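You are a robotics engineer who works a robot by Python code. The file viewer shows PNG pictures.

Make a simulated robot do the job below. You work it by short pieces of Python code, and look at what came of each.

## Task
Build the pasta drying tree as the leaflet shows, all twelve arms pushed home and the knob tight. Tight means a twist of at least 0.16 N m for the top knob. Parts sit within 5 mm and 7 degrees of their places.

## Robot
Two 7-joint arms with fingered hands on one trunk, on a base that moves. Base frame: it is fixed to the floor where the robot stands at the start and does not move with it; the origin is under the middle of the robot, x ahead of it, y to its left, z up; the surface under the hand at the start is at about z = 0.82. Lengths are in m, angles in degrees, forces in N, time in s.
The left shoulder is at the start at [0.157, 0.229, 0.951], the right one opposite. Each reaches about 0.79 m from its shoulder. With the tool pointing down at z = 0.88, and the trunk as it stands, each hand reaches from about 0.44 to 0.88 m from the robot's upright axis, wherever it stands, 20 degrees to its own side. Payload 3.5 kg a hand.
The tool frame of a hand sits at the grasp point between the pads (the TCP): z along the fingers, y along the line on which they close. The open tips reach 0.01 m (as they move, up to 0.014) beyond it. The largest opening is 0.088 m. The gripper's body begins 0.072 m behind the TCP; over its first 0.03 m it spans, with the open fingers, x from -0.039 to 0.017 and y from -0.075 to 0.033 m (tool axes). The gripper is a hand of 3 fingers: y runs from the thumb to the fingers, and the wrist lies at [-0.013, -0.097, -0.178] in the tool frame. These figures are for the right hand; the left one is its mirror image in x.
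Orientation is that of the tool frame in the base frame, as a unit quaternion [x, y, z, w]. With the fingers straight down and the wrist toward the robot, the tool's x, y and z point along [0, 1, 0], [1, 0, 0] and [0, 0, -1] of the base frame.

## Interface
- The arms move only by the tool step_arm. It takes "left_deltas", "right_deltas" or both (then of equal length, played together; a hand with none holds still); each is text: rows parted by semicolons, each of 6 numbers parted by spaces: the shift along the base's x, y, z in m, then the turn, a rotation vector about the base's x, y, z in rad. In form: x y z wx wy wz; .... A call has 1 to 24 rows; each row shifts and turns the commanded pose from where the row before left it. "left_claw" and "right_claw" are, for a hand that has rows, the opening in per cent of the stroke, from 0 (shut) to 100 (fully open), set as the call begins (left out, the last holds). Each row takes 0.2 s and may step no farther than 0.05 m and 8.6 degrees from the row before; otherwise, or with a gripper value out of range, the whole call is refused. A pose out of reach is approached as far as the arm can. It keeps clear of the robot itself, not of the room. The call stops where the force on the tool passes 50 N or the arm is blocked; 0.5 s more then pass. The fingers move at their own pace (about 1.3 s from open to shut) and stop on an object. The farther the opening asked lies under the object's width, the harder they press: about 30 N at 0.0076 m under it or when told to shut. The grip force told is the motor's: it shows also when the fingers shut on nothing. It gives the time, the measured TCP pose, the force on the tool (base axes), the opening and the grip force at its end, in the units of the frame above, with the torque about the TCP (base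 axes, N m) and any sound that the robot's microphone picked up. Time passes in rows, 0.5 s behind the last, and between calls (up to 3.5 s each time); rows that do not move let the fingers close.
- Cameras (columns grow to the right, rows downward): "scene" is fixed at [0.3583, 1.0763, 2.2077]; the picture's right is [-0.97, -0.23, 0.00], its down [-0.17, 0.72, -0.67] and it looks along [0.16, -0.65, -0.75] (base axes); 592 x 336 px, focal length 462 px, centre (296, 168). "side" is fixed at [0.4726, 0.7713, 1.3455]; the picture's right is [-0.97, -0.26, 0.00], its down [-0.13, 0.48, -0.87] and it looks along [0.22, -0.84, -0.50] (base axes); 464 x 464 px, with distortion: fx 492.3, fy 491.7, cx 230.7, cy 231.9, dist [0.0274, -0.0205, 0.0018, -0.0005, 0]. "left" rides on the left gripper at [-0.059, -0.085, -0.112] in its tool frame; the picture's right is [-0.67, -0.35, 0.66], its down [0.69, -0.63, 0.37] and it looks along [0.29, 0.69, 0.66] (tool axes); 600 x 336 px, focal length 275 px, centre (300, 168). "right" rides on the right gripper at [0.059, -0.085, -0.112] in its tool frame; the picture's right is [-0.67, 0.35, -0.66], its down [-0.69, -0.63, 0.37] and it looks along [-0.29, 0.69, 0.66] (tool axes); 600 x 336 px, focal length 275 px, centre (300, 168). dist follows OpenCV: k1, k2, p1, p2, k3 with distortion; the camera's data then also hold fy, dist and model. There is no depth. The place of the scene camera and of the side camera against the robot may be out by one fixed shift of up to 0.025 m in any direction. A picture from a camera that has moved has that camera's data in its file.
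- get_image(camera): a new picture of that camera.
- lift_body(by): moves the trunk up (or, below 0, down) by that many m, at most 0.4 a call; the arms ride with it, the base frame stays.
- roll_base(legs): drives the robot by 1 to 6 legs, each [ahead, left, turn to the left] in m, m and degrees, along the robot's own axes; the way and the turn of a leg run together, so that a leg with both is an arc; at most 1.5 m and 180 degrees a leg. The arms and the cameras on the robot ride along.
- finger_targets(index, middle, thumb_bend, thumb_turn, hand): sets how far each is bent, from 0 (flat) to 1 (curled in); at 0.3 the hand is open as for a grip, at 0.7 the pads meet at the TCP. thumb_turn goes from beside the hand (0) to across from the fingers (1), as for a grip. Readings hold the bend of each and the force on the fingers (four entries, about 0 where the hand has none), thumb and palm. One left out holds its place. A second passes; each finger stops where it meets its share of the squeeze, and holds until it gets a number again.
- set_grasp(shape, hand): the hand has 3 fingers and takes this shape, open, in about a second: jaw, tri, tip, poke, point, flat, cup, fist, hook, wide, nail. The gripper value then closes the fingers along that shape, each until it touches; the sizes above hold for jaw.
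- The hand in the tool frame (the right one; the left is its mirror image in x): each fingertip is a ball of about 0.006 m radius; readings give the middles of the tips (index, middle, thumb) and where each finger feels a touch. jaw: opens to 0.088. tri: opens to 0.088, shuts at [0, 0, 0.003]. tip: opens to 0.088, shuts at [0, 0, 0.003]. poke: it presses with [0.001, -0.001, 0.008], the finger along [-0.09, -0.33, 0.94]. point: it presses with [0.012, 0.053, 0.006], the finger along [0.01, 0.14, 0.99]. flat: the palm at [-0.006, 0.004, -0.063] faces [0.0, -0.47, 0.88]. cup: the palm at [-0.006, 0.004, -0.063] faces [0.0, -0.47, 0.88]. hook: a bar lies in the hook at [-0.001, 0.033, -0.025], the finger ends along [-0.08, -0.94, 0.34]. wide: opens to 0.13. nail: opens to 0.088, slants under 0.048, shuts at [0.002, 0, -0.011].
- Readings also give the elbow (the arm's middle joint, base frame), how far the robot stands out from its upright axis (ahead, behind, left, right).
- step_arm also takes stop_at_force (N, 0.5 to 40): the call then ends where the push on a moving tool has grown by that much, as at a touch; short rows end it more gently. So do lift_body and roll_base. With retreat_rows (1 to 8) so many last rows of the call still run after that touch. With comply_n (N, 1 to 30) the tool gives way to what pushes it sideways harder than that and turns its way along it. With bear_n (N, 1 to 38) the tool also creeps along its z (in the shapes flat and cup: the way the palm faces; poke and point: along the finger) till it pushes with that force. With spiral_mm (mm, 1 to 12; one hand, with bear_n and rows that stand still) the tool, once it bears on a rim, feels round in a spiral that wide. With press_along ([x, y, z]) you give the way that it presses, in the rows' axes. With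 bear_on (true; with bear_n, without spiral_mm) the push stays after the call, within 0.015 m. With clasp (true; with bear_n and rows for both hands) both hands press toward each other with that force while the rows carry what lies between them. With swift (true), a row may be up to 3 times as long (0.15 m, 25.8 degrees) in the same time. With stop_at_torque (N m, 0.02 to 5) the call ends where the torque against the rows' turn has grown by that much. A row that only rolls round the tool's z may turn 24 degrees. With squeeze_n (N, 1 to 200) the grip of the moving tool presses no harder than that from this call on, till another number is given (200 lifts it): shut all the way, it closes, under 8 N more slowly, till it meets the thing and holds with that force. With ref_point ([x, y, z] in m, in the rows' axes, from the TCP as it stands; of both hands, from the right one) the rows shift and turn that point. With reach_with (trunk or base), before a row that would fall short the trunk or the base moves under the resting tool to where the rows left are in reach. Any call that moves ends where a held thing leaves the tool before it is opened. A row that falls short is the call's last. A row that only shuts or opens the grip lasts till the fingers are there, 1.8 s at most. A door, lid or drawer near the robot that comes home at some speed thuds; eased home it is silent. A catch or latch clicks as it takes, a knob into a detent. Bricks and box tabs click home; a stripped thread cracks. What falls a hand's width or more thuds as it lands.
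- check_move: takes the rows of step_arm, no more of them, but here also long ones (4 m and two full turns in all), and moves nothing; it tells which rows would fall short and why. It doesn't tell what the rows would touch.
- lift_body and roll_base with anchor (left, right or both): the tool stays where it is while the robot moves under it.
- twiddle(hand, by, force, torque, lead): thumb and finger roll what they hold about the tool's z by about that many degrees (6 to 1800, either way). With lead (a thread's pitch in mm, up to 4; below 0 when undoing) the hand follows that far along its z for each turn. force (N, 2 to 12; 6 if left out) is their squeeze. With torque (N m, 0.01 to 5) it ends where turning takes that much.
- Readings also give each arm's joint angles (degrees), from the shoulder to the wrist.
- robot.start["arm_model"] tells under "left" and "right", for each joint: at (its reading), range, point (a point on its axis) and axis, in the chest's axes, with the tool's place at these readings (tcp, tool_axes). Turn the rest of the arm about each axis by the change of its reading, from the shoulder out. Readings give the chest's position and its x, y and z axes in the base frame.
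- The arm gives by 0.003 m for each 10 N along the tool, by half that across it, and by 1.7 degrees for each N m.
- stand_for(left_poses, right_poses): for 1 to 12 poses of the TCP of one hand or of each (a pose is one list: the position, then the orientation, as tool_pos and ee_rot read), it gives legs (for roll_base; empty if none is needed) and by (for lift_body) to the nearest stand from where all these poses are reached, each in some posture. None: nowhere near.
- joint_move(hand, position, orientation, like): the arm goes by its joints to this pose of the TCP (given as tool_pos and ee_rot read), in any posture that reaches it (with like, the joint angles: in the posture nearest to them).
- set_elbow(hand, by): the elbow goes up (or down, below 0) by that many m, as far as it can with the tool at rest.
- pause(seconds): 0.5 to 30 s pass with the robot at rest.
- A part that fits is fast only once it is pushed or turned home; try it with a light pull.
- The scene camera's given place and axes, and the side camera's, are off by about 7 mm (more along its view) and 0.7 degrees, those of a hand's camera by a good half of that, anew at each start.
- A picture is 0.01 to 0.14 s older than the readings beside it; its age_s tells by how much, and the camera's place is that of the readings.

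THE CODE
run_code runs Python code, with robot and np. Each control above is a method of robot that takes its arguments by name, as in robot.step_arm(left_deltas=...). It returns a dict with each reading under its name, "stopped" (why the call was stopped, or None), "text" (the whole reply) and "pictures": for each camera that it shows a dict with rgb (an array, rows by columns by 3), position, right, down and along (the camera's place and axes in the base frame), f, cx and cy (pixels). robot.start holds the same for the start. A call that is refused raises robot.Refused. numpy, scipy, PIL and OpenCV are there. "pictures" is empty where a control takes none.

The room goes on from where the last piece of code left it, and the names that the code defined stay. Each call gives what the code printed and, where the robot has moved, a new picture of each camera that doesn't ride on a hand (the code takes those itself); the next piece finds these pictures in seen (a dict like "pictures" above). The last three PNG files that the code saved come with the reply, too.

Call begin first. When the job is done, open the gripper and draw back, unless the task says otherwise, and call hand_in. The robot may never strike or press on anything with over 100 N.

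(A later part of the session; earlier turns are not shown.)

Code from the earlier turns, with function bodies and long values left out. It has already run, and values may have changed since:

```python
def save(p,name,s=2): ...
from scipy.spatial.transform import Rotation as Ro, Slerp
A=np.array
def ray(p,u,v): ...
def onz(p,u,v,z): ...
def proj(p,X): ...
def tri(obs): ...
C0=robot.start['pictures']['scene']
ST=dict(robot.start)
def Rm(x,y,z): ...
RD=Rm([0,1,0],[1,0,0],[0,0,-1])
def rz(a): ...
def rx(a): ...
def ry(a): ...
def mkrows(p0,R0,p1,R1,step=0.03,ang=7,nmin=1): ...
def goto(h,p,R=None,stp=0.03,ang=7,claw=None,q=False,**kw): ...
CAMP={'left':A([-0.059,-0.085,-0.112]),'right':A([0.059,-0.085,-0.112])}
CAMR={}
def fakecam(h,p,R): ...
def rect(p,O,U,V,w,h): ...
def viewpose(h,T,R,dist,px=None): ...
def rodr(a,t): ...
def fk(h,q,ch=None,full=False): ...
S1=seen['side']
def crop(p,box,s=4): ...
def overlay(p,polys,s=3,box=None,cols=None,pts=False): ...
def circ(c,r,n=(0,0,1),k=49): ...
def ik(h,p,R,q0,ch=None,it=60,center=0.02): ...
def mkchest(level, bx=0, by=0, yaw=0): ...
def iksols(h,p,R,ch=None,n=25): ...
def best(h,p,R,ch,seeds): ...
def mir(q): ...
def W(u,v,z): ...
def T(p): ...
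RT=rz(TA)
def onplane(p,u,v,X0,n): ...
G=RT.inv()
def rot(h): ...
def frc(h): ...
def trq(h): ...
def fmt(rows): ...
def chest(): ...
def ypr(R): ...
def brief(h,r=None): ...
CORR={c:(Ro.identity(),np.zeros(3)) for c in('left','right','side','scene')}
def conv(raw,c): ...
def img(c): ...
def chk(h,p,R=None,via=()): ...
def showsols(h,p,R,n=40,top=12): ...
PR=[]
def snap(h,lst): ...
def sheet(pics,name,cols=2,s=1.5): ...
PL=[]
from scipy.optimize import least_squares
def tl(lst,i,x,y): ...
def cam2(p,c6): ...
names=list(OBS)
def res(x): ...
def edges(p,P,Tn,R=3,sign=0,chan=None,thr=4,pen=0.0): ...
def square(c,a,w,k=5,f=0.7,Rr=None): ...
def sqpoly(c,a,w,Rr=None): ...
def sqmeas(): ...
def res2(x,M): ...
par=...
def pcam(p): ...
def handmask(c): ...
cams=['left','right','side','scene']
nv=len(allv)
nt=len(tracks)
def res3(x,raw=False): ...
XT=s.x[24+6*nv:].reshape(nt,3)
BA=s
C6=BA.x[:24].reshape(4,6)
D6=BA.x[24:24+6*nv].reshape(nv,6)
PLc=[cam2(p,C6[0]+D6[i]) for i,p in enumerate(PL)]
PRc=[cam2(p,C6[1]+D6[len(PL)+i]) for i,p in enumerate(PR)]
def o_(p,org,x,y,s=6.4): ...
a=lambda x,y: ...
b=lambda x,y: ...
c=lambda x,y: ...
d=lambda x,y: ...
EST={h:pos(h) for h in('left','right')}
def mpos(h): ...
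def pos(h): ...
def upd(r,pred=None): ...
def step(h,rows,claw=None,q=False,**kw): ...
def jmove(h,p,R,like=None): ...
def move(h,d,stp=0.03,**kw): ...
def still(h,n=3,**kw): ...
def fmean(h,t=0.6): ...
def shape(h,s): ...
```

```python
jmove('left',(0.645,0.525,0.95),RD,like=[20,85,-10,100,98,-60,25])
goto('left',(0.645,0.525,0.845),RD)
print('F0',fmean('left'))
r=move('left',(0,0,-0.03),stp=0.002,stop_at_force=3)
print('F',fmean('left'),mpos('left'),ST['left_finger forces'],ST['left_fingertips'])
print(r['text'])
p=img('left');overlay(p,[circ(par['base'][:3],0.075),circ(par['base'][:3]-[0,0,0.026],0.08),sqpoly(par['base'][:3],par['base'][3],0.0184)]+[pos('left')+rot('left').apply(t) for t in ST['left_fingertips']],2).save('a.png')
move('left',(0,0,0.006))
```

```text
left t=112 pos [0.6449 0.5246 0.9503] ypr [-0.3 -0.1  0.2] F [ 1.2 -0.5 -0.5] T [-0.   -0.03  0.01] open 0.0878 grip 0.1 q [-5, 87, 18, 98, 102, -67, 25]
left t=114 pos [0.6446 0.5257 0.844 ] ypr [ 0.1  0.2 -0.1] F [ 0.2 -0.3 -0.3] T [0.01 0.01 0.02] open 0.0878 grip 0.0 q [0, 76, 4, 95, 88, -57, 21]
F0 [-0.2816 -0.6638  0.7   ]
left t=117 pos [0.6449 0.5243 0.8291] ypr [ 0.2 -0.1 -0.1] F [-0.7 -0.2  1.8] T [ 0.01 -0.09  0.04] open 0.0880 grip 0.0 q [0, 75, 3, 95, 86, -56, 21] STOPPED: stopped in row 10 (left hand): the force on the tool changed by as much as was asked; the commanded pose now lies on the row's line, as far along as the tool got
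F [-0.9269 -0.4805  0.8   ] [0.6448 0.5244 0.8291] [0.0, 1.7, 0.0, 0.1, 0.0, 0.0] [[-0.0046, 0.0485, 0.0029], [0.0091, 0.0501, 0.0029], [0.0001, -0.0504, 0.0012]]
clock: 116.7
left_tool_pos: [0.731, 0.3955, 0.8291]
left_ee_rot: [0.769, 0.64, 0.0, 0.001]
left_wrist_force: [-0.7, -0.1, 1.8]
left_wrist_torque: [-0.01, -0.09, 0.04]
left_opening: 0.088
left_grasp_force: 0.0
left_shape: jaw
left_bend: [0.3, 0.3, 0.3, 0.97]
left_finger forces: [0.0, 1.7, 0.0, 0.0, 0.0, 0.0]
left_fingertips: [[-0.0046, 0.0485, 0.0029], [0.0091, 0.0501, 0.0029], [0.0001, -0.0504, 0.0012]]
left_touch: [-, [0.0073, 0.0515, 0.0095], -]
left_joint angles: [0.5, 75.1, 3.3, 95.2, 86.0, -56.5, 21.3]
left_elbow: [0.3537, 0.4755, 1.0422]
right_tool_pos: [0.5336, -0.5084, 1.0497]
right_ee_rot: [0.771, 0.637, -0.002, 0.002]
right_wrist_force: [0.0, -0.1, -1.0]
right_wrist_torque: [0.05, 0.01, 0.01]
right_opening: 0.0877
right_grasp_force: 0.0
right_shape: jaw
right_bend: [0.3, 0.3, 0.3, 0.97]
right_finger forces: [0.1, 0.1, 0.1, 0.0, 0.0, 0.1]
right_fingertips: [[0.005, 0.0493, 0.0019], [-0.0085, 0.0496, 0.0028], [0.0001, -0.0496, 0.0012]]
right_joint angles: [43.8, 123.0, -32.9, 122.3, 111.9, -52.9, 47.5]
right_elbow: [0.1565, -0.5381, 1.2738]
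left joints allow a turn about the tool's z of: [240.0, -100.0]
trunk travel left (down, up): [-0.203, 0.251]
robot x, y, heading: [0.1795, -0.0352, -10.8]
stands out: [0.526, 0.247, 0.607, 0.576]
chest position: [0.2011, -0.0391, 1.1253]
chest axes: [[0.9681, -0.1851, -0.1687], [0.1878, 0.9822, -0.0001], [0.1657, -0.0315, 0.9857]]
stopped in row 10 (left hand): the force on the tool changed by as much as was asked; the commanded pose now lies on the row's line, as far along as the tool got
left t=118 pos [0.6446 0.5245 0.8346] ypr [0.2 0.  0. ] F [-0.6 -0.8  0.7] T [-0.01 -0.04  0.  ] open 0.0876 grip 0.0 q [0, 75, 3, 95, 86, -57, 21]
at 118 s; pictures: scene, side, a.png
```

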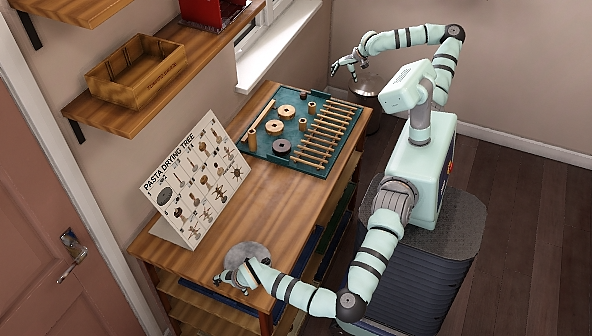

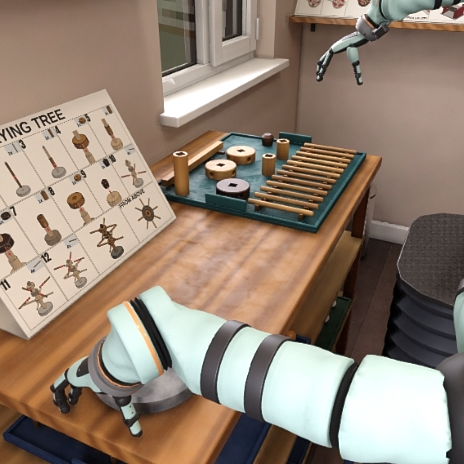

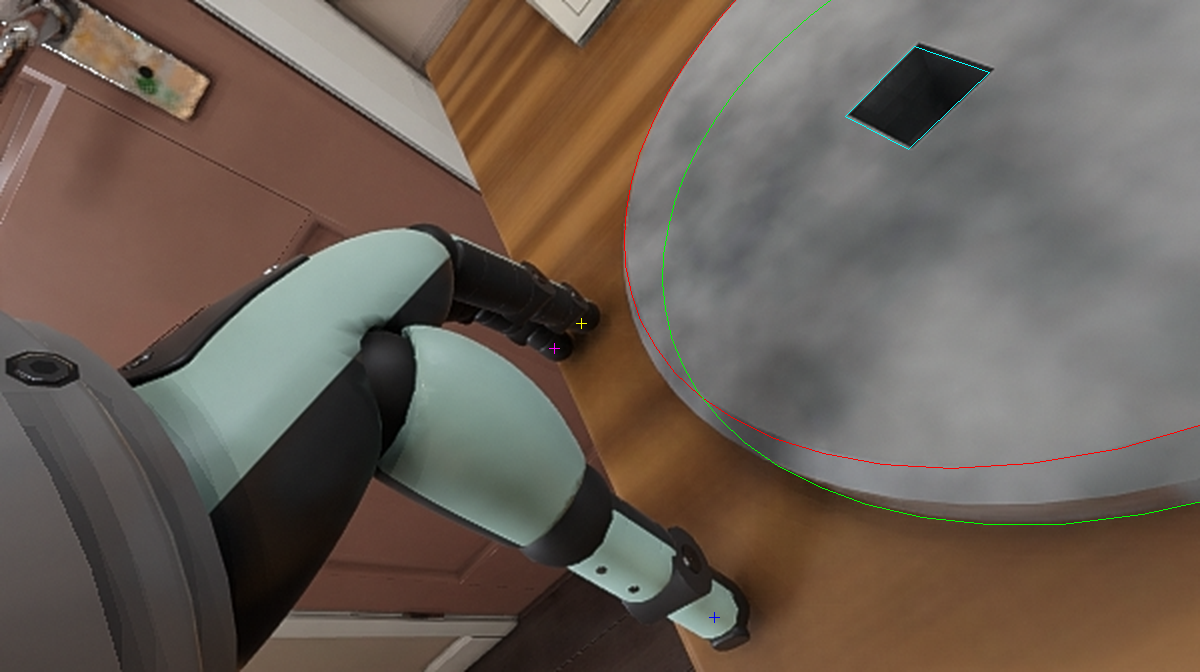

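```python
r=move('left',(0,-0.05,0),stp=0.004,stop_at_force=25)
print(ST['left_finger forces'],ST.get('left_touch'))
p=img('left');save(p,'a.png')
```

```text
left t=121 pos [0.6458 0.4789 0.8359] ypr [ 0.6  0.3 -0. ] F [3.1 9.8 2.1] T [-0.05  0.01  0.19] open 0.0878 grip 0.0 q [1, 76, 0, 104, 79, -59, 35]
[7.9, 0.0, 0.0, 0.0, 3.4, 0.0] [[-0.0083, 0.0465, -0.0076], None, [-0.0031, -0.0454, -0.0061]]
at 121 s; pictures: scene, side, a.png
```

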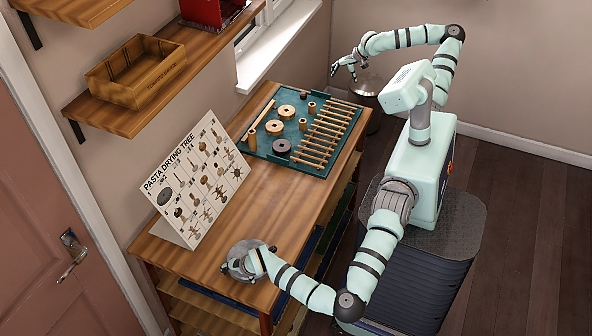

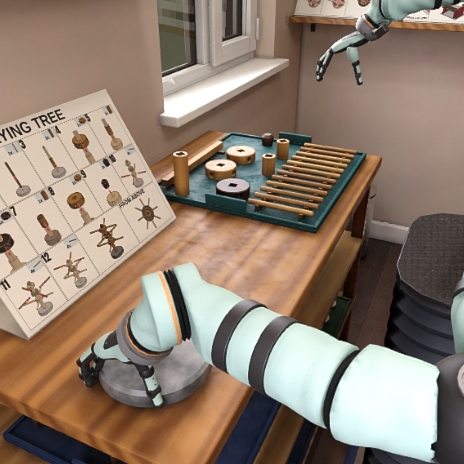

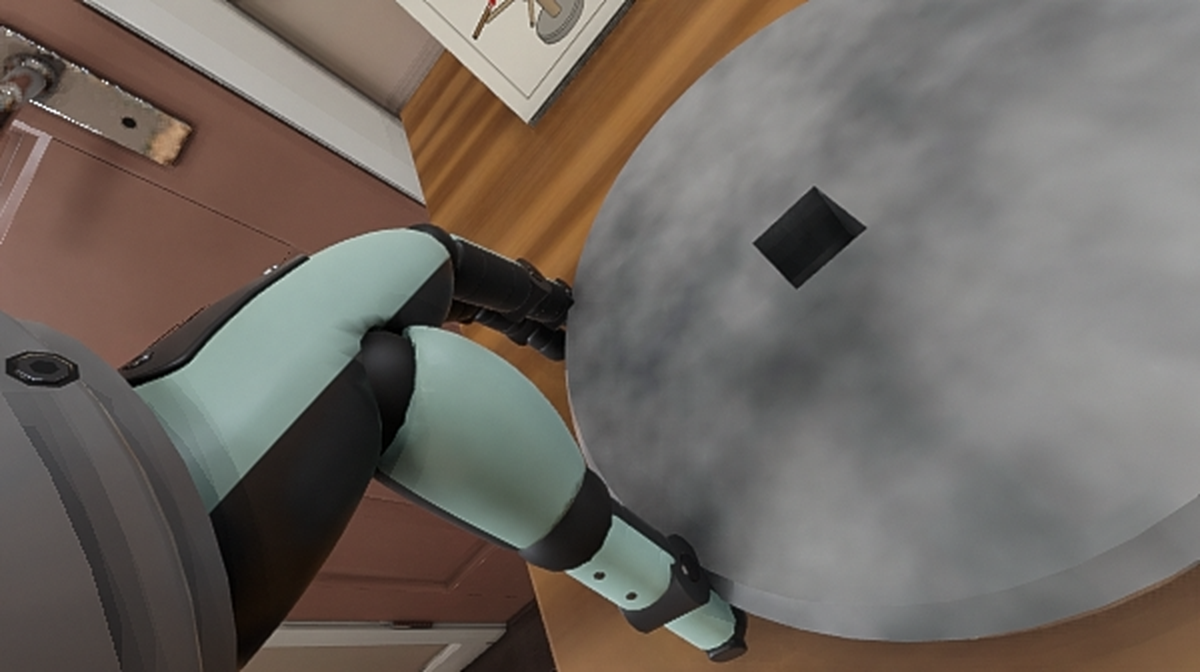

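```python
r=move('left',(0.025,-0.19,0),stp=0.005,stop_at_force=20)
print(ST['left_finger forces'],ST.get('left_touch'))
move('left',(0,0.012,0));move('left',(0,0.01,0.06))
pa=img('left');save(pa,'a.png')
```

```text
left t=130 pos [0.6697 0.2885 0.8348] ypr [-0.  0.  0.] F [-1.5  9.5  2. ] T [-0.09 -0.03 -0.25] open 0.0783 grip 0.1 q [26, 60, -22, 120, 62, -88, 73]
[3.1, 0.0, 0.0, 0.0, 8.2, 0.0] [[-0.0094, 0.0374, -0.0066], None, [0.0016, -0.0457, -0.0049]]
left t=131 pos [0.6692 0.2993 0.8349] ypr [0.1 0.1 0.1] F [-1.9  1.9  0.4] T [-0.02  0.01 -0.02] open 0.0802 grip 0.0 q [25, 61, -21, 120, 63, -86, 71]
left t=133 pos [0.669  0.3087 0.8953] ypr [0.1 0.2 0.1] F [-0.1  1.1 -0.2] T [-0.03  0.    0.  ] open 0.0825 grip 0.2 q [29, 67, -16, 123, 75, -92, 73]
at 133 s; pictures: scene, side, a.png
```

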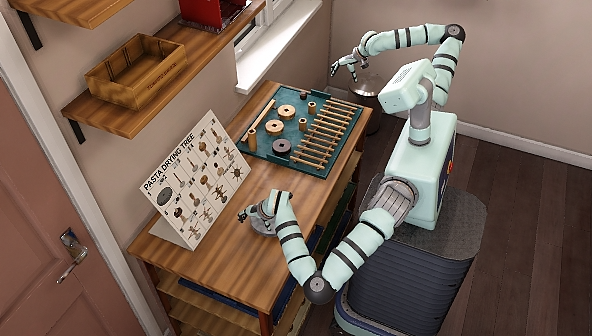

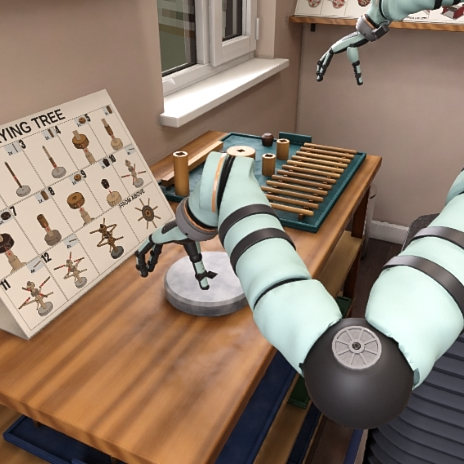

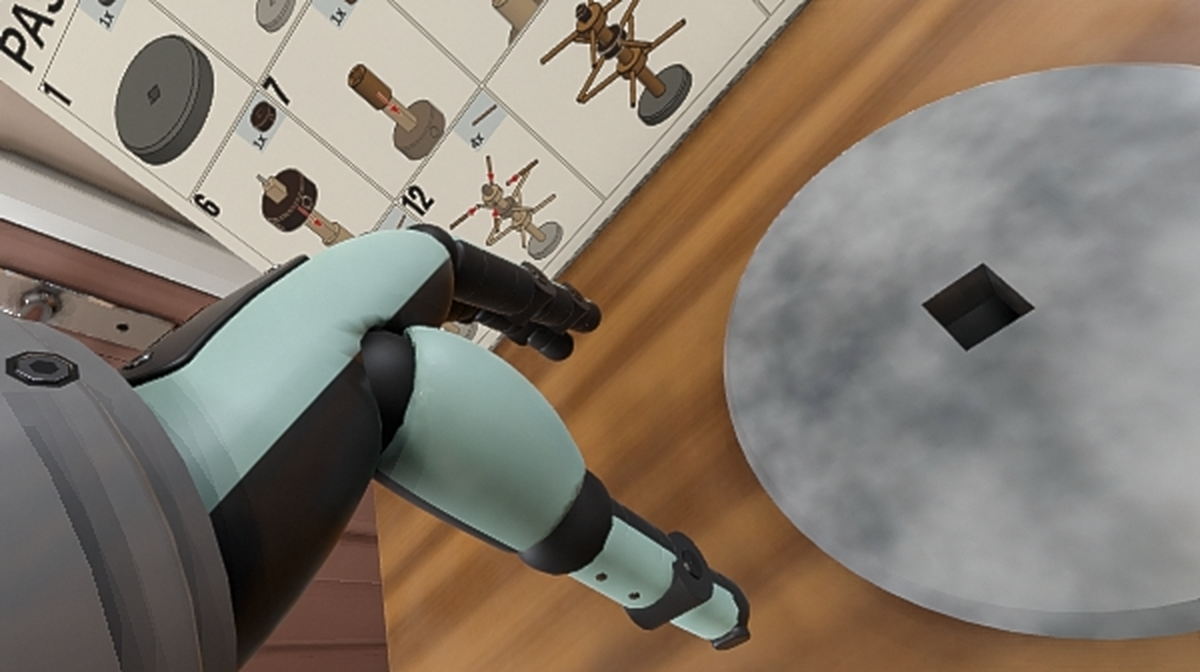

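```python
def fit(views,model,x0,prior=None,Rs=(6,3,2,2),thr=5,verbose=True,pen=0.3,**ek):
    """model(x,p)->(P,Tn); prior: sigma per param"""
    x=A(x0,float).copy();x0=x.copy()
    for Rr in Rs:
        ms=[]
        for p in views:
            P,Tn=model(x,p)[:2];q,n,ok,d=edges(p,P,Tn,R=Rr,thr=thr,pen=pen,**ek)
            if 'mask' in p: ok&=p['mask'][np.clip(q[:,1],0,335).astype(int),np.clip(q[:,0],0,599).astype(int)]>0
            mo=model(x,p)
            if len(mo)>2: ok&=mo[2]
            ms.append((q,n,ok))
        def f(y):
            out=[((proj(p,model(y,p)[0])-q)*n).sum(1)[ok] for p,(q,n,ok) in zip(views,ms)]
            if prior is not None: out.append(0.3*(y-x0)/A(prior))
            return np.concatenate(out)
        s=least_squares(f,x,x_scale='jac',loss='soft_l1',f_scale=0.4);x=s.x
    if verbose: print('fit',x,'n',[int(m[2].sum()) for m in ms],'medres %.2f'%np.median(np.abs(s.fun)))
    return x
def sqm(z,w): return lambda x,p: square([x[0],x[1],z],x[2],w,k=6)
X=onz(pa,978/2,306/2,0.8458);print(X)
VB=[pa]
for p,R in[((0.65,0.31,0.92),rz(-25)*RD),((0.68,0.33,0.93),rz(-50)*RD),((0.66,0.31,0.92),RD)]:
    goto('left',p,R,q=True);VB.append(img('left'))
bs=[fit([p],sqm(0.8458,0.0184),[X[0],X[1],0]) for p in VB]
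BASE=np.mean(bs,0);print(BASE)
print(fit(VB,lambda x,p:square(x[:3],x[3],x[4],k=6),[BASE[0],BASE[1],0.8458,BASE[2],0.0184]))
overlay(VB[2],[sqpoly([*BASE[:2],0.8458],BASE[2],0.0184)],6,(380,100,560,220)).save('a.png')
```

```text
[0.6564 0.2157 0.8458]
fit [ 0.6569  0.2163 -6.7892] n [24] medres 0.24
fit [ 0.6576  0.2183 -6.6346] n [24] medres 0.02
fit [ 0.6573  0.2166 -6.7125] n [24] medres 0.06
fit [ 0.6569  0.2179 -6.6537] n [24] medres 0.11
[ 0.6572  0.2173 -6.6975]
fit [ 0.6561  0.2184  0.8481 -6.6691  0.0183] n [15, 24, 24, 24] medres 0.22
[ 0.6561  0.2184  0.8481 -6.6691  0.0183]
at 137 s; pictures: scene, side, a.png
```

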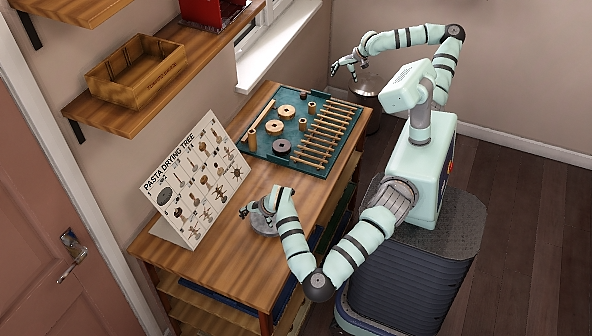

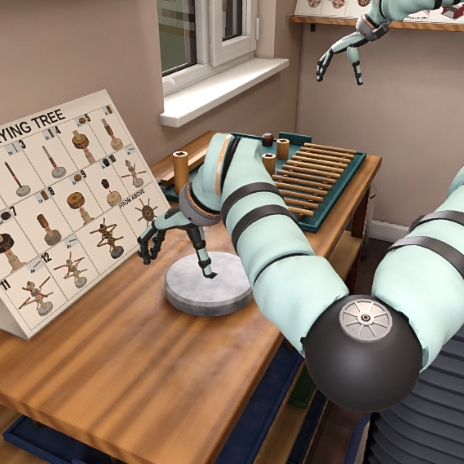

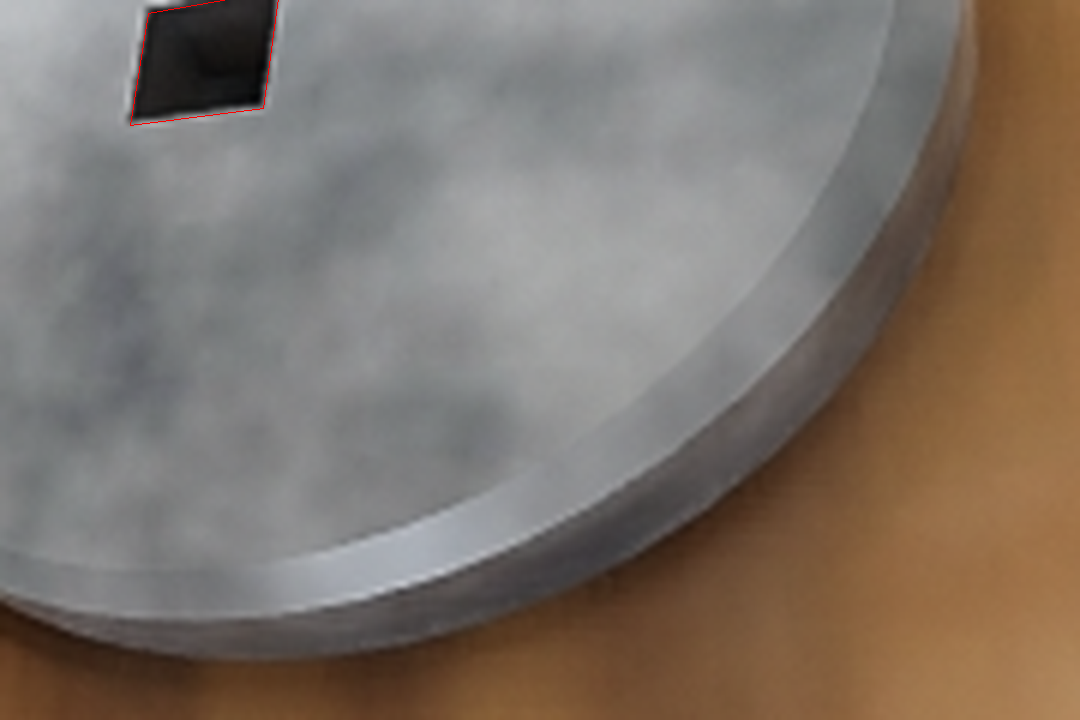

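```python
sheet([crop(PRc[3],(270,50,360,120),6),crop(PRc[8],(315,55,405,125),6),crop(PLc[8],(190,55,280,125),6),crop(PLc[9],(255,0,345,70),6)],'a.png',2,1)
S2=img('side')
goto('left',(0.62,0.42,1.0),RD)
```

```text
left t=139 pos [0.6198 0.4198 1.0003] ypr [-0.2 -0.1 -0.2] F [0.  0.4 0.1] T [-0.01  0.02 -0.01] open 0.0825 grip 0.0 q [0, 85, 25, 120, 100, -85, 54]
at 139 s; pictures: scene, side, a.png
```

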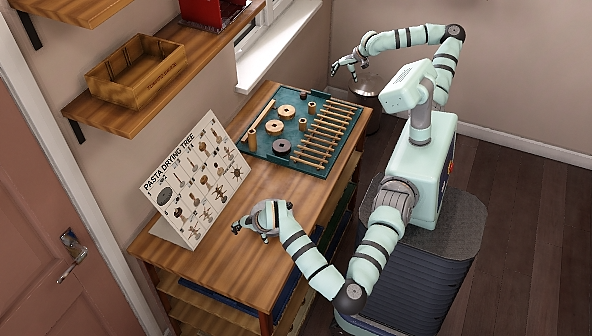

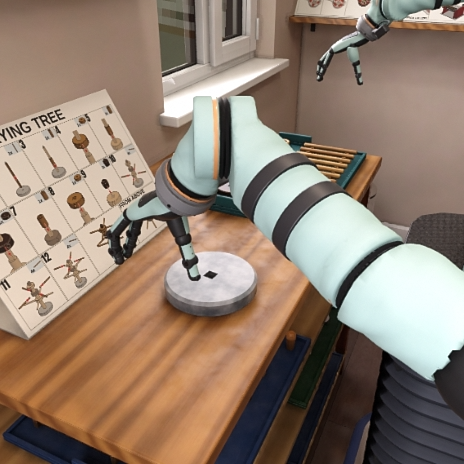

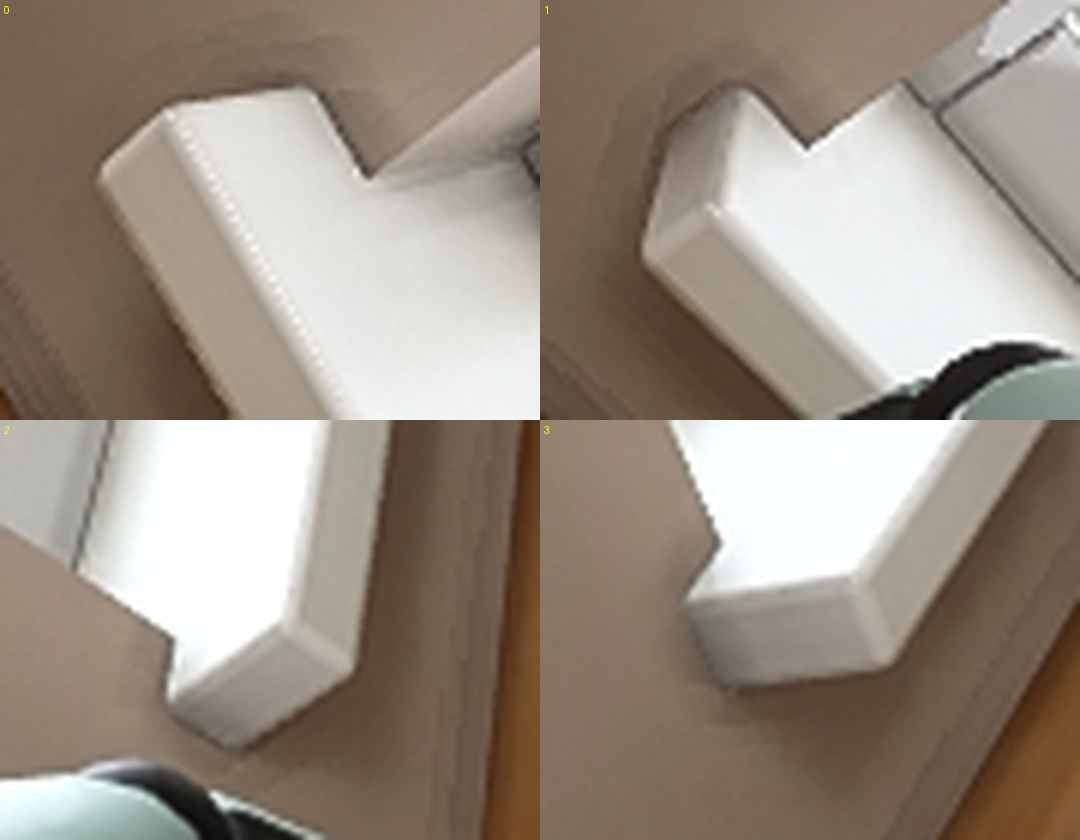

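```python
a=lambda x,y:o_(PRc[3],(270,50),x,y,6);b=lambda x,y:o_(PRc[8],(315,55),x-540,y,6);c=lambda x,y:o_(PLc[8],(190,55),x,y-420,6);d=lambda x,y:o_(PLc[9],(255,0),x-540,y-420,6)
print('sill top front',tri([a(170,108),b(712,205),c(288,622),d(853,578)]));print('bottom front',tri([a(97,178),b(641,258),c(356,670),d(892,667)]));print('wall',tri([a(310,87),b(742,84),c(166,697),d(688,598)]))
PA=0.52
def postpt(s): return A([0.9347,-0.0738,0.8445])+s*rz(PA).apply([0,-1,0])
AL=20
Rpick=rz(PA)*rx(AL)*RD; print(Rpick.as_matrix())
pp=postpt(0.115)
Rup=Ro.from_matrix(np.stack([[0,1,0],[0,0,-1],[-1,0,0]],1).astype(float)) # maps u->v, v->-z
for k in(0,-90,90):
    Rins=rz(BASE[2]+k)*Rup*rx(AL)*RD;print(k,Rins.as_matrix().round(2).T.tolist());showsols('right',(BASE[0],BASE[1],0.96),Rins,top=5)
print();showsols('right',pp,Rpick,top=6)
```

```text
sill top front (array([ 1.0288, -0.2986,  0.9282]), [array([-0.4,  0. ]), array([0.6, 0.1]), array([-0.4,  0.4]), array([0.4, 0.1])])
bottom front (array([ 1.0289, -0.2989,  0.9022]), [array([-0.6,  0. ]), array([0.3, 0.4]), array([-0.2,  0.1]), array([-0.3, -0.2])])
wall (array([ 1.0854, -0.299 ,  0.9306]), [array([-0.6, -0.4]), array([1. , 0.6]), array([0.1, 0.6]), array([-0.2, -0.1])])
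[[-0.0085  1.     -0.0031]
 [ 0.9397  0.0091  0.342 ]
 [ 0.342   0.     -0.9397]]
0 [[-0.34, 0.04, -0.94], [0.12, 0.99, -0.0], [0.93, -0.11, -0.34]]
28 [ 98.   5. -88.  93.  32. -87.  48.] [ 0.54 -0.13  1.1 ]
22 [ 74.  -1. -68.  93.  17. -87.  20.] [ 0.51 -0.14  0.99]
20 [ 69.  -3. -64.  92. 143.  85. 144.] [ 0.5  -0.14  0.97]
13 [ 56. -10. -55.  92.   3. -80.  -4.] [ 0.45 -0.12  0.92]
7 [ 48. -16. -49.  92. 134.  75. 121.] [ 0.41 -0.1   0.9 ]
-90 [[0.04, 0.34, -0.94], [0.99, -0.12, 0.0], [-0.11, -0.93, -0.34]]
90 [[-0.04, -0.34, -0.94], [-0.99, 0.12, 0.0], [0.11, 0.93, -0.34]]
35 [ 96.  12. -89.  49. -24.  75. -18.] [ 0.55 -0.17  1.1 ]
34 [ 89.  11. -73.  49. -46.  77. -10.] [ 0.55 -0.17  1.07]
33 [ 105.   10. -108.   49.   -1.   77.  -29.] [ 0.55 -0.15  1.14]
30 [ 83.   7. -58.  49. -66.  83.  -5.] [ 0.54 -0.17  1.04]
25 [ 77.   2. -40.  48. -90.  92.  -3.] [ 0.53 -0.15  1.02]
at 139 s; pictures: none, as the robot has not moved
```

```python
BU,BV=G.apply([0.1795,-0.0352,0])[:2];print(BU,BV,chest()[0],mkchest(0.203,BU,BV)[0])
sR=[[60,40,-20,60,90,-80,40],[90,10,-80,90,30,-87,40],[40,80,-20,90,100,-80,40]]
for lev in(0.06,0.1,0.15,0.2):
    ch=mkchest(lev,BU,BV)
    for al in(0,10,20):
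        m,q=best('right',pp,rz(PA)*rx(al)*RD,ch,sR);m2,q2=best('right',(BASE[0],BASE[1],0.96),rz(BASE[2])*Rup*rx(al)*RD,ch,sR)
        print(lev,al,round(m),None if q is None else q.round(),round(m2),None if q2 is None else q2.round())
```

```text
0.18291446184115123 -0.0012608129766241486 [0.2038 0.0009 1.1262] [ 0.2076 -0.0013  1.1247]
0.06 0 65 [ 94.  47. -39.  72.  80. -99.  66.] 33 [ 136.   10.  -86.  107.   52. -113.   56.]
0.06 10 70 [ 91.  48. -35.  72.  84. -93.  64.] 34 [ 131.   11.  -77.  106.   57. -110.   51.]
0.06 20 70 [ 87.  50. -31.  72.  88. -86.  62.] 32 [ 123.    9.  -66.  104.   60. -112.   44.]
0.1 0 62 [ 87.  41. -41.  64.  73. -89.  59.] 30 [ 124.    7.  -89.  104.   43. -110.   56.]
0.1 10 62 [ 84.  43. -36.  64.  78. -84.  57.] 32 [ 122.    9.  -83.  104.   48. -106.   52.]
0.1 20 62 [ 83.  46. -37.  64.  85. -75.  54.] 33 [ 118.   10.  -74.  103.   53. -104.   47.]
0.15 0 49 [ 82.  35. -45.  51.  68. -75.  51.] 27 [ 107.    4.  -91.   98.   28. -105.   50.]
0.15 10 49 [ 81.  38. -44.  51.  76. -69.  48.] 29 [ 108.    6.  -86.   99.   35. -101.   49.]
0.15 20 48 [ 80.  40. -45.  50.  86. -62.  43.] 30 [106.   7. -80. 100.  42. -97.  46.]
0.2 0 26 [ 82.  24. -51.  28.  69. -58.  37.] 24 [ 90.   1. -90.  90.  11. -96.  43.]
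0.2 10 25 [ 81.  27. -50.  27.  81. -54.  30.] 26 [ 94.   3. -89.  92.  23. -93.  46.]
0.2 20 21 [ 80.  28. -50.  23.  96. -51.  20.] 27 [ 94.   4. -84.  94.  31. -89.  43.]
at 139 s; pictures: none, as the robot has not moved
```

```python
print('tray corner',tri([tl(PLc,9,1342,808),tl(PLc,6,823,87),tl(PRc,9,1272,826)]))
r=robot.lift_body(by=-0.08);upd(r,{'left':None,'right':None});brief('left');brief('right');print(ST['trunk travel left (down, up)'])
move('left',(0,0,0.08),q=True);move('right',(0,0,0.06),q=True)
pp=postpt(0.118);pp[2]=0.845
zt=Rpick.apply([0,0,1])
jmove('right',pp-zt*0.10+[-0.02,0,0.03],Rpick,like=[83,46,-37,64,85,-75,54])
goto('right',pp-zt*0.06,Rpick,claw=40)
still('right',3)
def tips(h): return [pos(h)+rot(h).apply(t) for t in ST[h+'_fingertips']]
def boxlines(c,Rr,sz):
    s=A(sz)/2;out=[]
    for k in range(3):
        i,j=[a for a in range(3) if a!=k]
        for a in(-1,1):
            for b in(-1,1):
                P=np.zeros((2,3));P[:,i]=a*s[i];P[:,j]=b*s[j];P[:,k]=[-s[k],s[k]];out.append(A(c)+Rr.apply(P))
    return out
p=img('right');overlay(p,boxlines(postpt(0.149),rz(PA),(0.017,0.298,0.017))+tips('right'),3,cols=['red']).save('a.png');print(ST['right_fingertips'])
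```

```text
tray corner (array([ 0.9594, -0.0344,  0.839 ]), [array([-0.3,  2.5]), array([-0.7,  0.1]), array([2.2, 0.5])])
left t=140 pos [0.6194 0.4205 0.9223] ypr [-0.2 -0.2 -0.1] F [-0.6 -0.6 -0.2] T [0.02 0.01 0.  ] open 0.0825 grip 0.2 q [-15, 85, 46, 124, 104, -84, 53]
right t=140 pos [ 0.6192 -0.399   0.9713] ypr [-0.3 -0.1 -0.2] F [-0.3  0.   0.1] T [-0.01 -0.02  0.01] open 0.0877 grip 0.1 q [50, 139, -39, 127, 121, -39, 35]
[-0.123, 0.331]
right t=145 pos [ 0.9159 -0.2257  0.9692] ypr [ 0.5  0.2 20. ] F [ 0.3 -0.   0.3] T [-0.01  0.01 -0.01] open 0.0877 grip 0.0 q [88, 51, -33, 63, 95, -87, 55]
right t=146 pos [ 0.9356 -0.213   0.9019] ypr [ 0.5  0.2 20. ] F [ 0.7  0.  -0.2] T [0.01 0.   0.  ] open 0.0376 grip 7.1 q [83, 46, -34, 58, 89, -78, 49]
right t=147 pos [ 0.9354 -0.2133  0.9022] ypr [ 0.6 -0.1 20. ] F [-0.4  0.   0.1] T [ 0.02 -0.02  0.03] open 0.0343 grip 0.0 q [83, 46, -34, 59, 88, -78, 49]
[[0.0047, 0.023, 0.0033], [-0.0098, 0.0233, 0.0033], [-0.0001, -0.0242, 0.0027]]
at 147 s; pictures: scene, side, a.png
```

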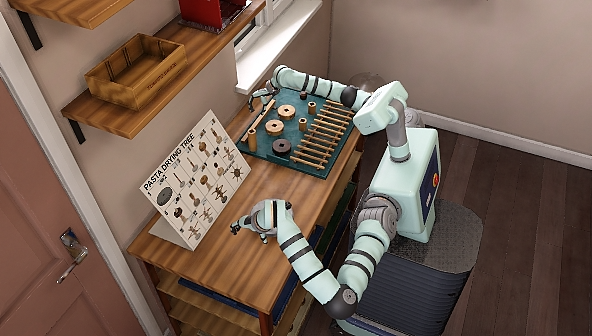

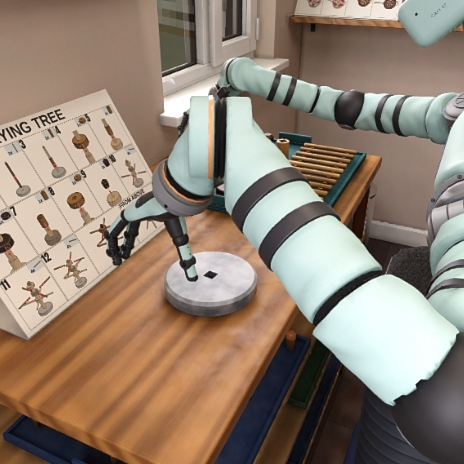

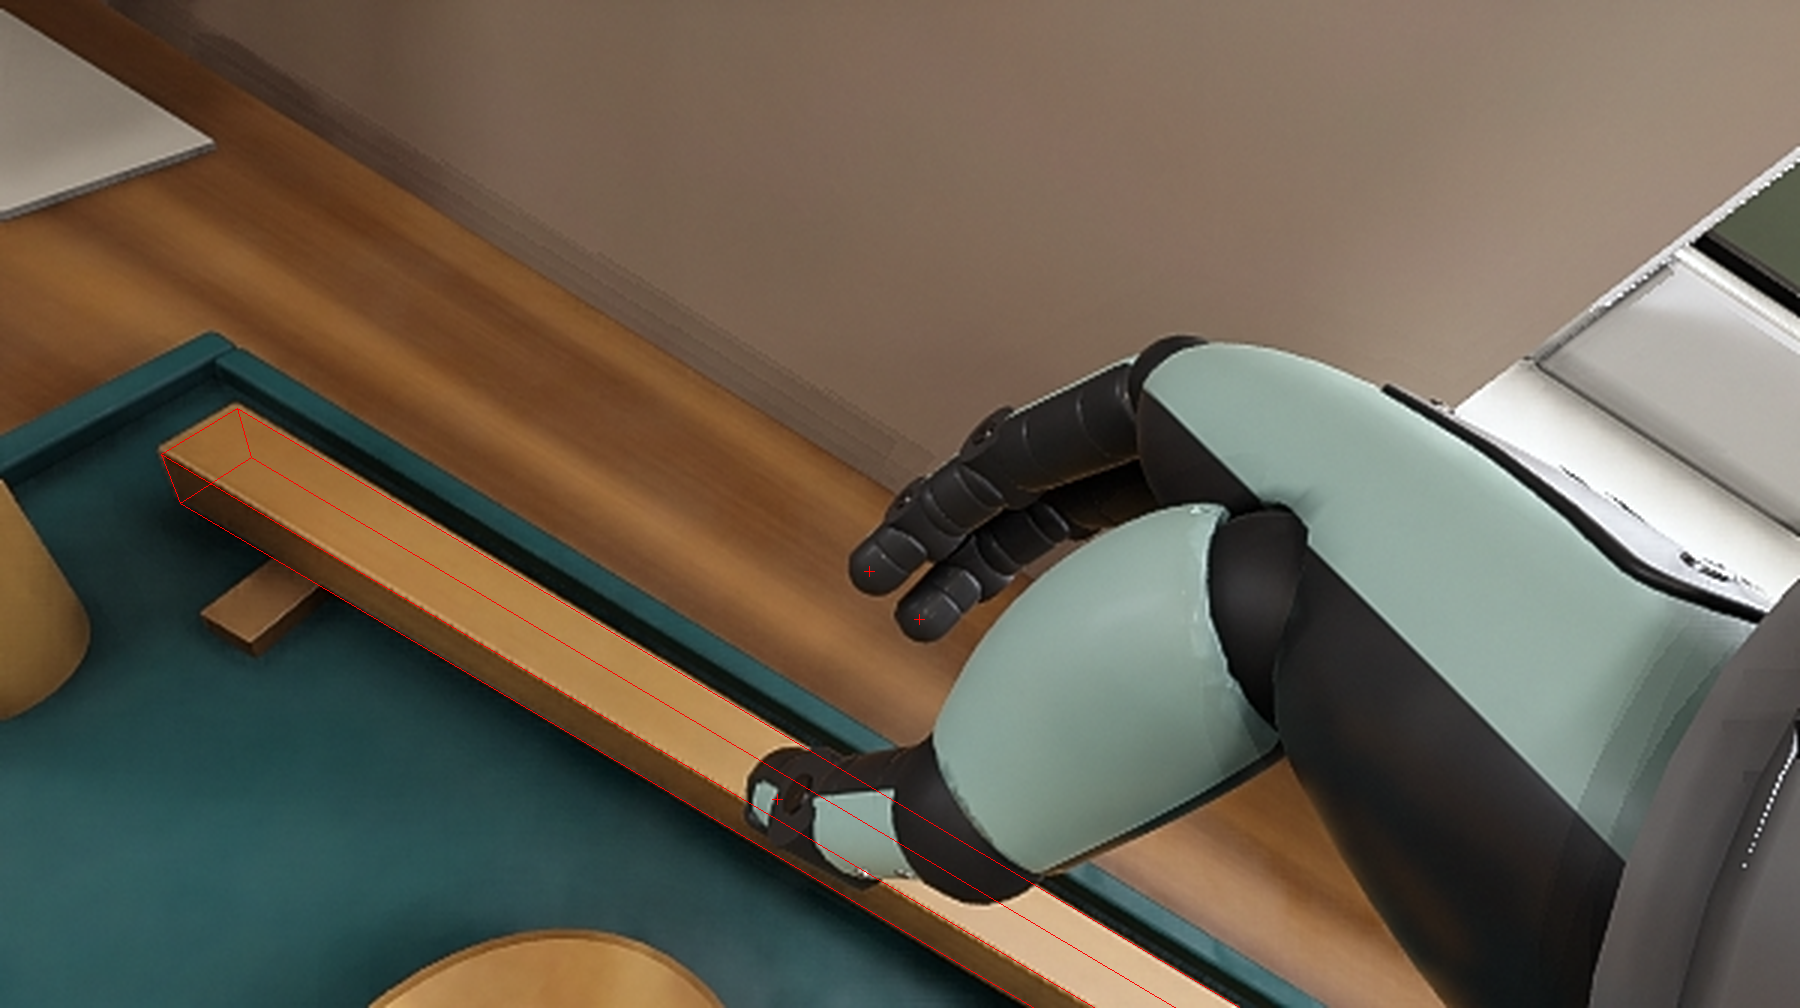

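```python
crop(PRc[7],(200,45,290,115),10).save('a.png')
print(tri([(p,213/3,332/3),tl(PRc,9,1272,826),tl(PLc,9,1342,808)]))
for z in(0.834,0.838):
    print([onz(p,x/3,y/3,z) for x,y in[(213,332),(220,364),(800,716),(1180,945),(850,716)]])
```

```text
(array([ 0.9662, -0.0368,  0.832 ]), [array([-1.2,  1.7]), array([2.1, 0.4]), array([-1.6,  2.3])])
[array([ 0.9669, -0.0376,  0.834 ]), array([ 0.9604, -0.0466,  0.834 ]), array([ 0.9609, -0.2142,  0.834 ]), array([ 0.9617, -0.3292,  0.834 ]), array([ 0.9684, -0.2256,  0.834 ])]
[array([ 0.9646, -0.041 ,  0.838 ]), array([ 0.9582, -0.0498,  0.838 ]), array([ 0.9587, -0.2139,  0.838 ]), array([ 0.9595, -0.3265,  0.838 ]), array([ 0.966 , -0.2251,  0.838 ])]
at 147 s; pictures: a.png
```

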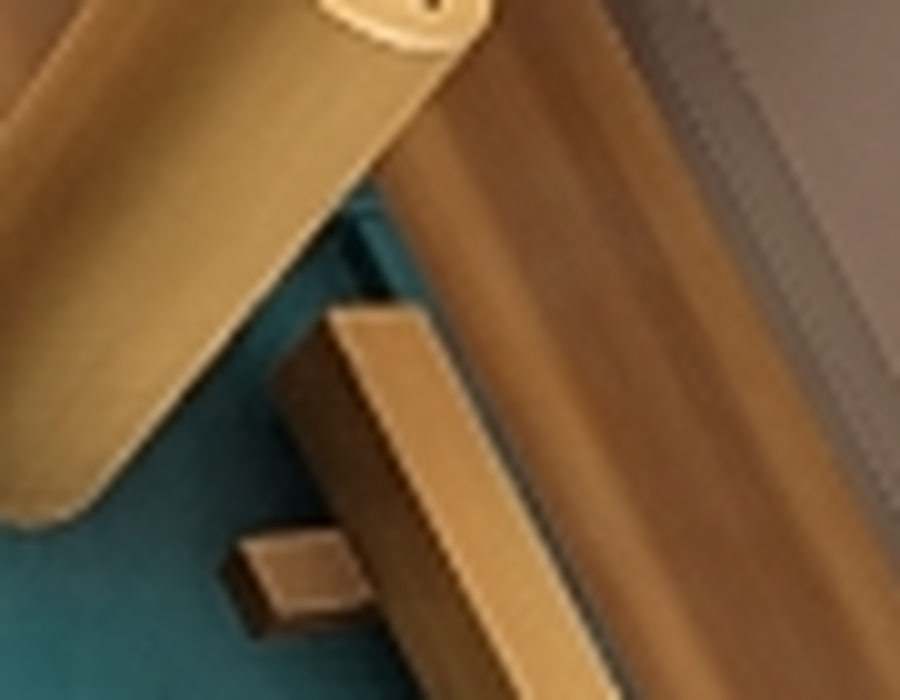

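```python
goto('right',pp-zt*0.025,Rpick,claw=31)
r=goto('right',pp,Rpick,stp=0.004,stop_at_force=4)
print(ST['right_finger forces'])
p=img('right');save(p,'a.png')
r=still('right',1,claw=0,squeeze_n=30);r=still('right',2)
print(ST['right_finger forces'],ST.get('right_touch'),ST['right_fingertips'])
p=img('right');save(p,'b.png')
```

```text
right t=148 pos [ 0.9358 -0.2005  0.8684] ypr [ 0.6 -0.1 20. ] F [-0.2  0.1  0.3] T [ 0.01 -0.02  0.02] open 0.0254 grip 0.0 q [80, 44, -35, 60, 85, -74, 49]
right t=150 pos [ 0.9371 -0.1914  0.8472] ypr [ 0.1 -0.1 20.1] F [-0.5 -0.8  1.2] T [-0.03 -0.09  0.01] open 0.0257 grip 0.1 q [79, 42, -36, 59, 82, -71, 50] STOPPED: stopped in row 7 (right hand): the force on the tool changed by as much as was asked; the commanded pose now lies on the row's line, as far along as the tool got
[0.1, 1.8, 0.0, 0.0, 0.0, 0.1]
right t=152 pos [ 0.9368 -0.1916  0.8471] ypr [ 0.1 -0.1 20.1] F [-0.6  0.1  0.3] T [ 0.04 -0.03  0.03] open 0.0111 grip 30.0 q [79, 43, -36, 59, 82, -71, 50]
right t=152 pos [ 0.9366 -0.1918  0.847 ] ypr [ 0.1 -0.1 20.1] F [-0.4 -0.6  0.3] T [0.01 0.   0.01] open 0.0111 grip 29.6 q [79, 43, -36, 59, 82, -71, 50]
[18.8, 9.2, 0.0, 0.0, 27.8, 0.0] [[0.0037, 0.0096, 0.0032], [-0.0089, 0.0085, 0.0025], [0.0001, -0.0087, 0.0024]] [[0.0039, 0.012, 0.0029], [-0.0083, 0.0119, 0.0034], [0.0007, -0.0124, 0.0016]]
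at 152 s; pictures: scene, side, a.png, b.png
```

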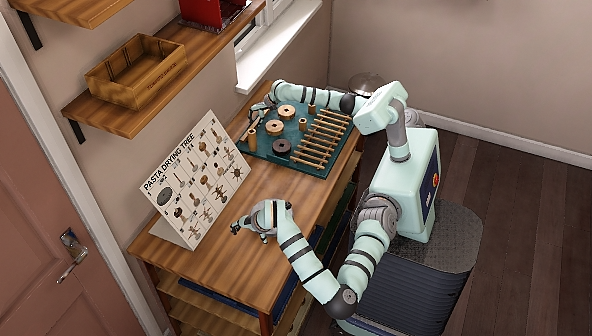

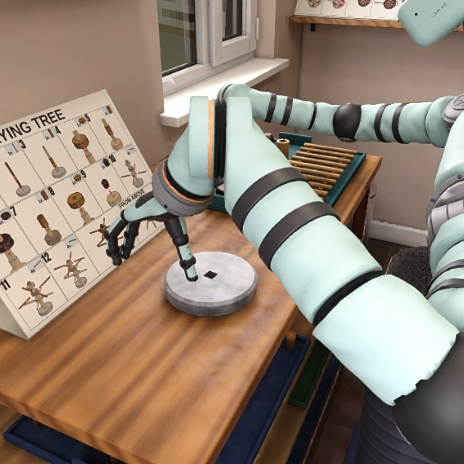

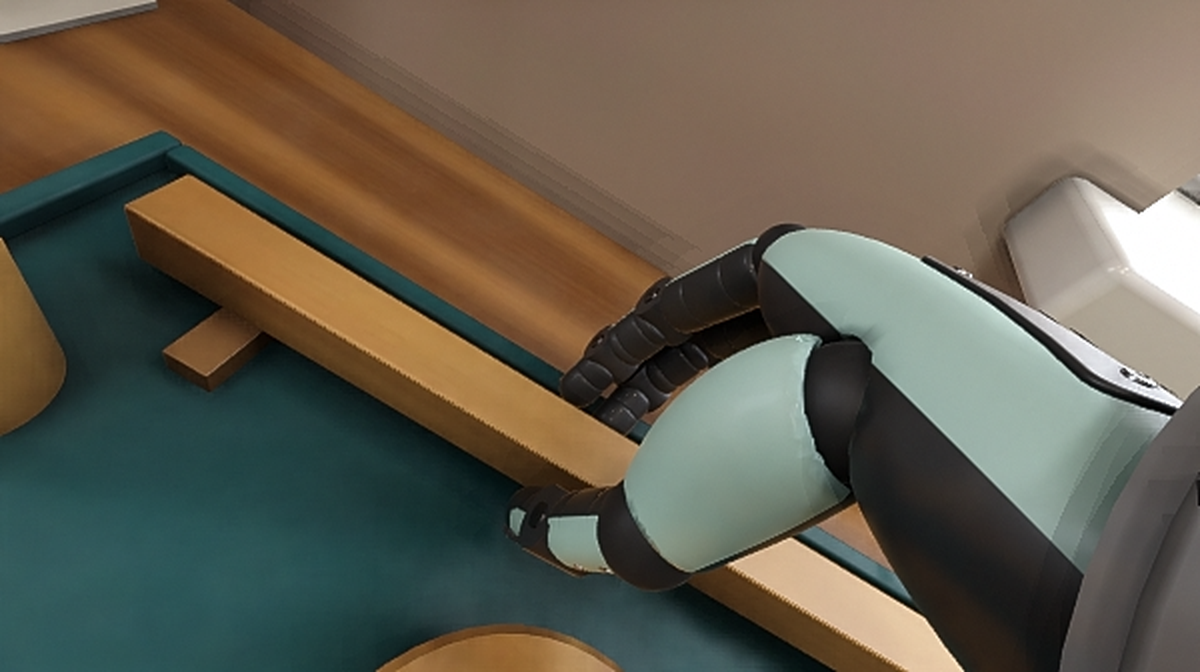

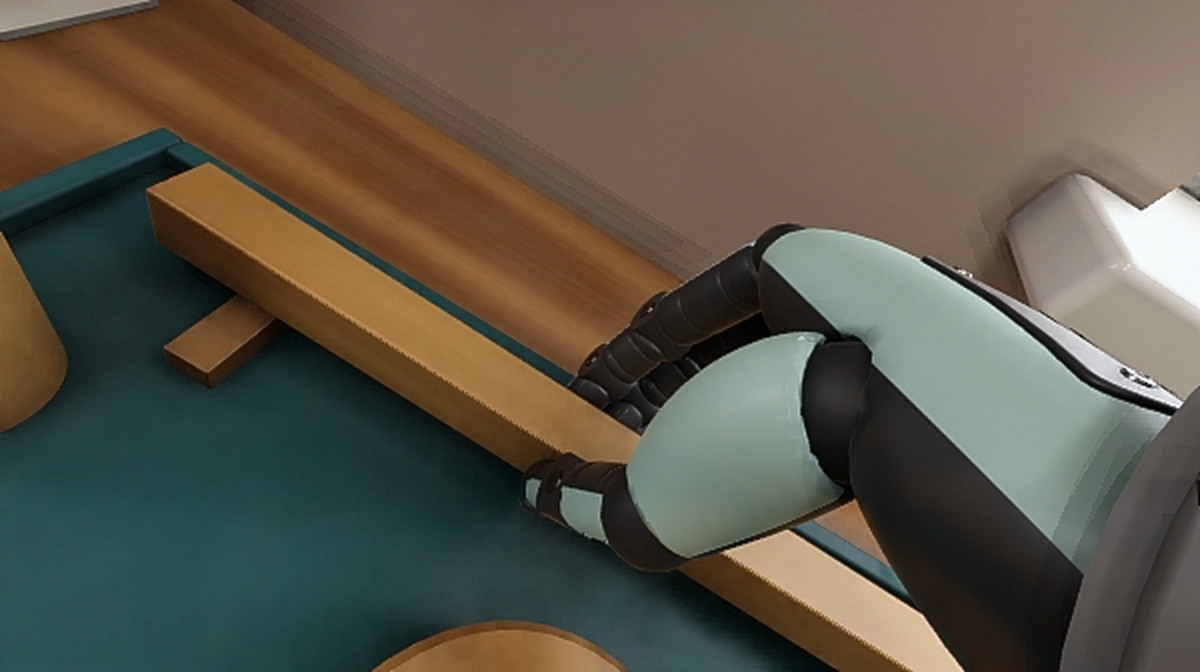

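```python
def toolcam(p):
    h=p['cam'];q=dict(p);M=CAMR[h];q.update(position=CAMP[h],right=M[:,0],down=M[:,1],along=M[:,2]);return q
move('right',(0,0,0.03),stp=0.008);print(ST['right_finger forces'],ST.get('right_touch'))
p=toolcam(img('right'))
# post frame: origin bottom end centre, z along post towards stud; x,y faces
Rp0=Rpick.inv()*rz(PA)*Rm([1,0,0],[0,0,1],[0,-1,0]);o0=Rpick.inv().apply(postpt(0)-pos('right')+[0,0,0.03])
def postpose(x,o0,Rp0): return o0+x[:3],Rp0*Ro.from_rotvec(x[3:6])
def boxedges(o,Rr,p,w,L,zs,end=True):
    c=Rr.inv().apply(p['position']-o);P=[];Tn=[]
    for a in(-1,1):
        for b in(-1,1):
            if c[0]*a>w/2 or c[1]*b>w/2:
                for z in zs: P.append([a*w/2,b*w/2,z]);Tn.append([0,0,1])
    if end:
      for k in(0,1):
        for a in(-1,1):
            if c[k]*a>w/2 or c[2]<0:
                for s in np.linspace(-.3,.3,5):
                    q=np.zeros(3);q[k]=a*w/2;q[1-k]=s*w;t=np.zeros(3);t[1-k]=1;P.append(q);Tn.append(t)
    return o+Rr.apply(A(P)),Rr.apply(A(Tn,float))
def postlines(o,Rr,w=0.017): return boxlines(o+Rr.apply([0,0,0.149]),Rr,(w,w,0.298))
overlay(p,postlines(o0,Rp0),3,cols=['red']).save('a.png')
```

```text
right t=154 pos [ 0.9367 -0.1918  0.877 ] ypr [ 0.1 -0.1 20.1] F [-0.8  0.8 -0.4] T [ 0.01 -0.04  0.  ] open 0.0110 grip 30.0 q [81, 44, -35, 60, 84, -75, 51]
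[18.8, 8.9, 0.1, 0.1, 27.8, 0.0] [[0.0038, 0.0096, 0.0041], [-0.0088, 0.0092, 0.0033], [0.0002, -0.0085, 0.0029]]
at 153 s; pictures: scene, side, a.png
```

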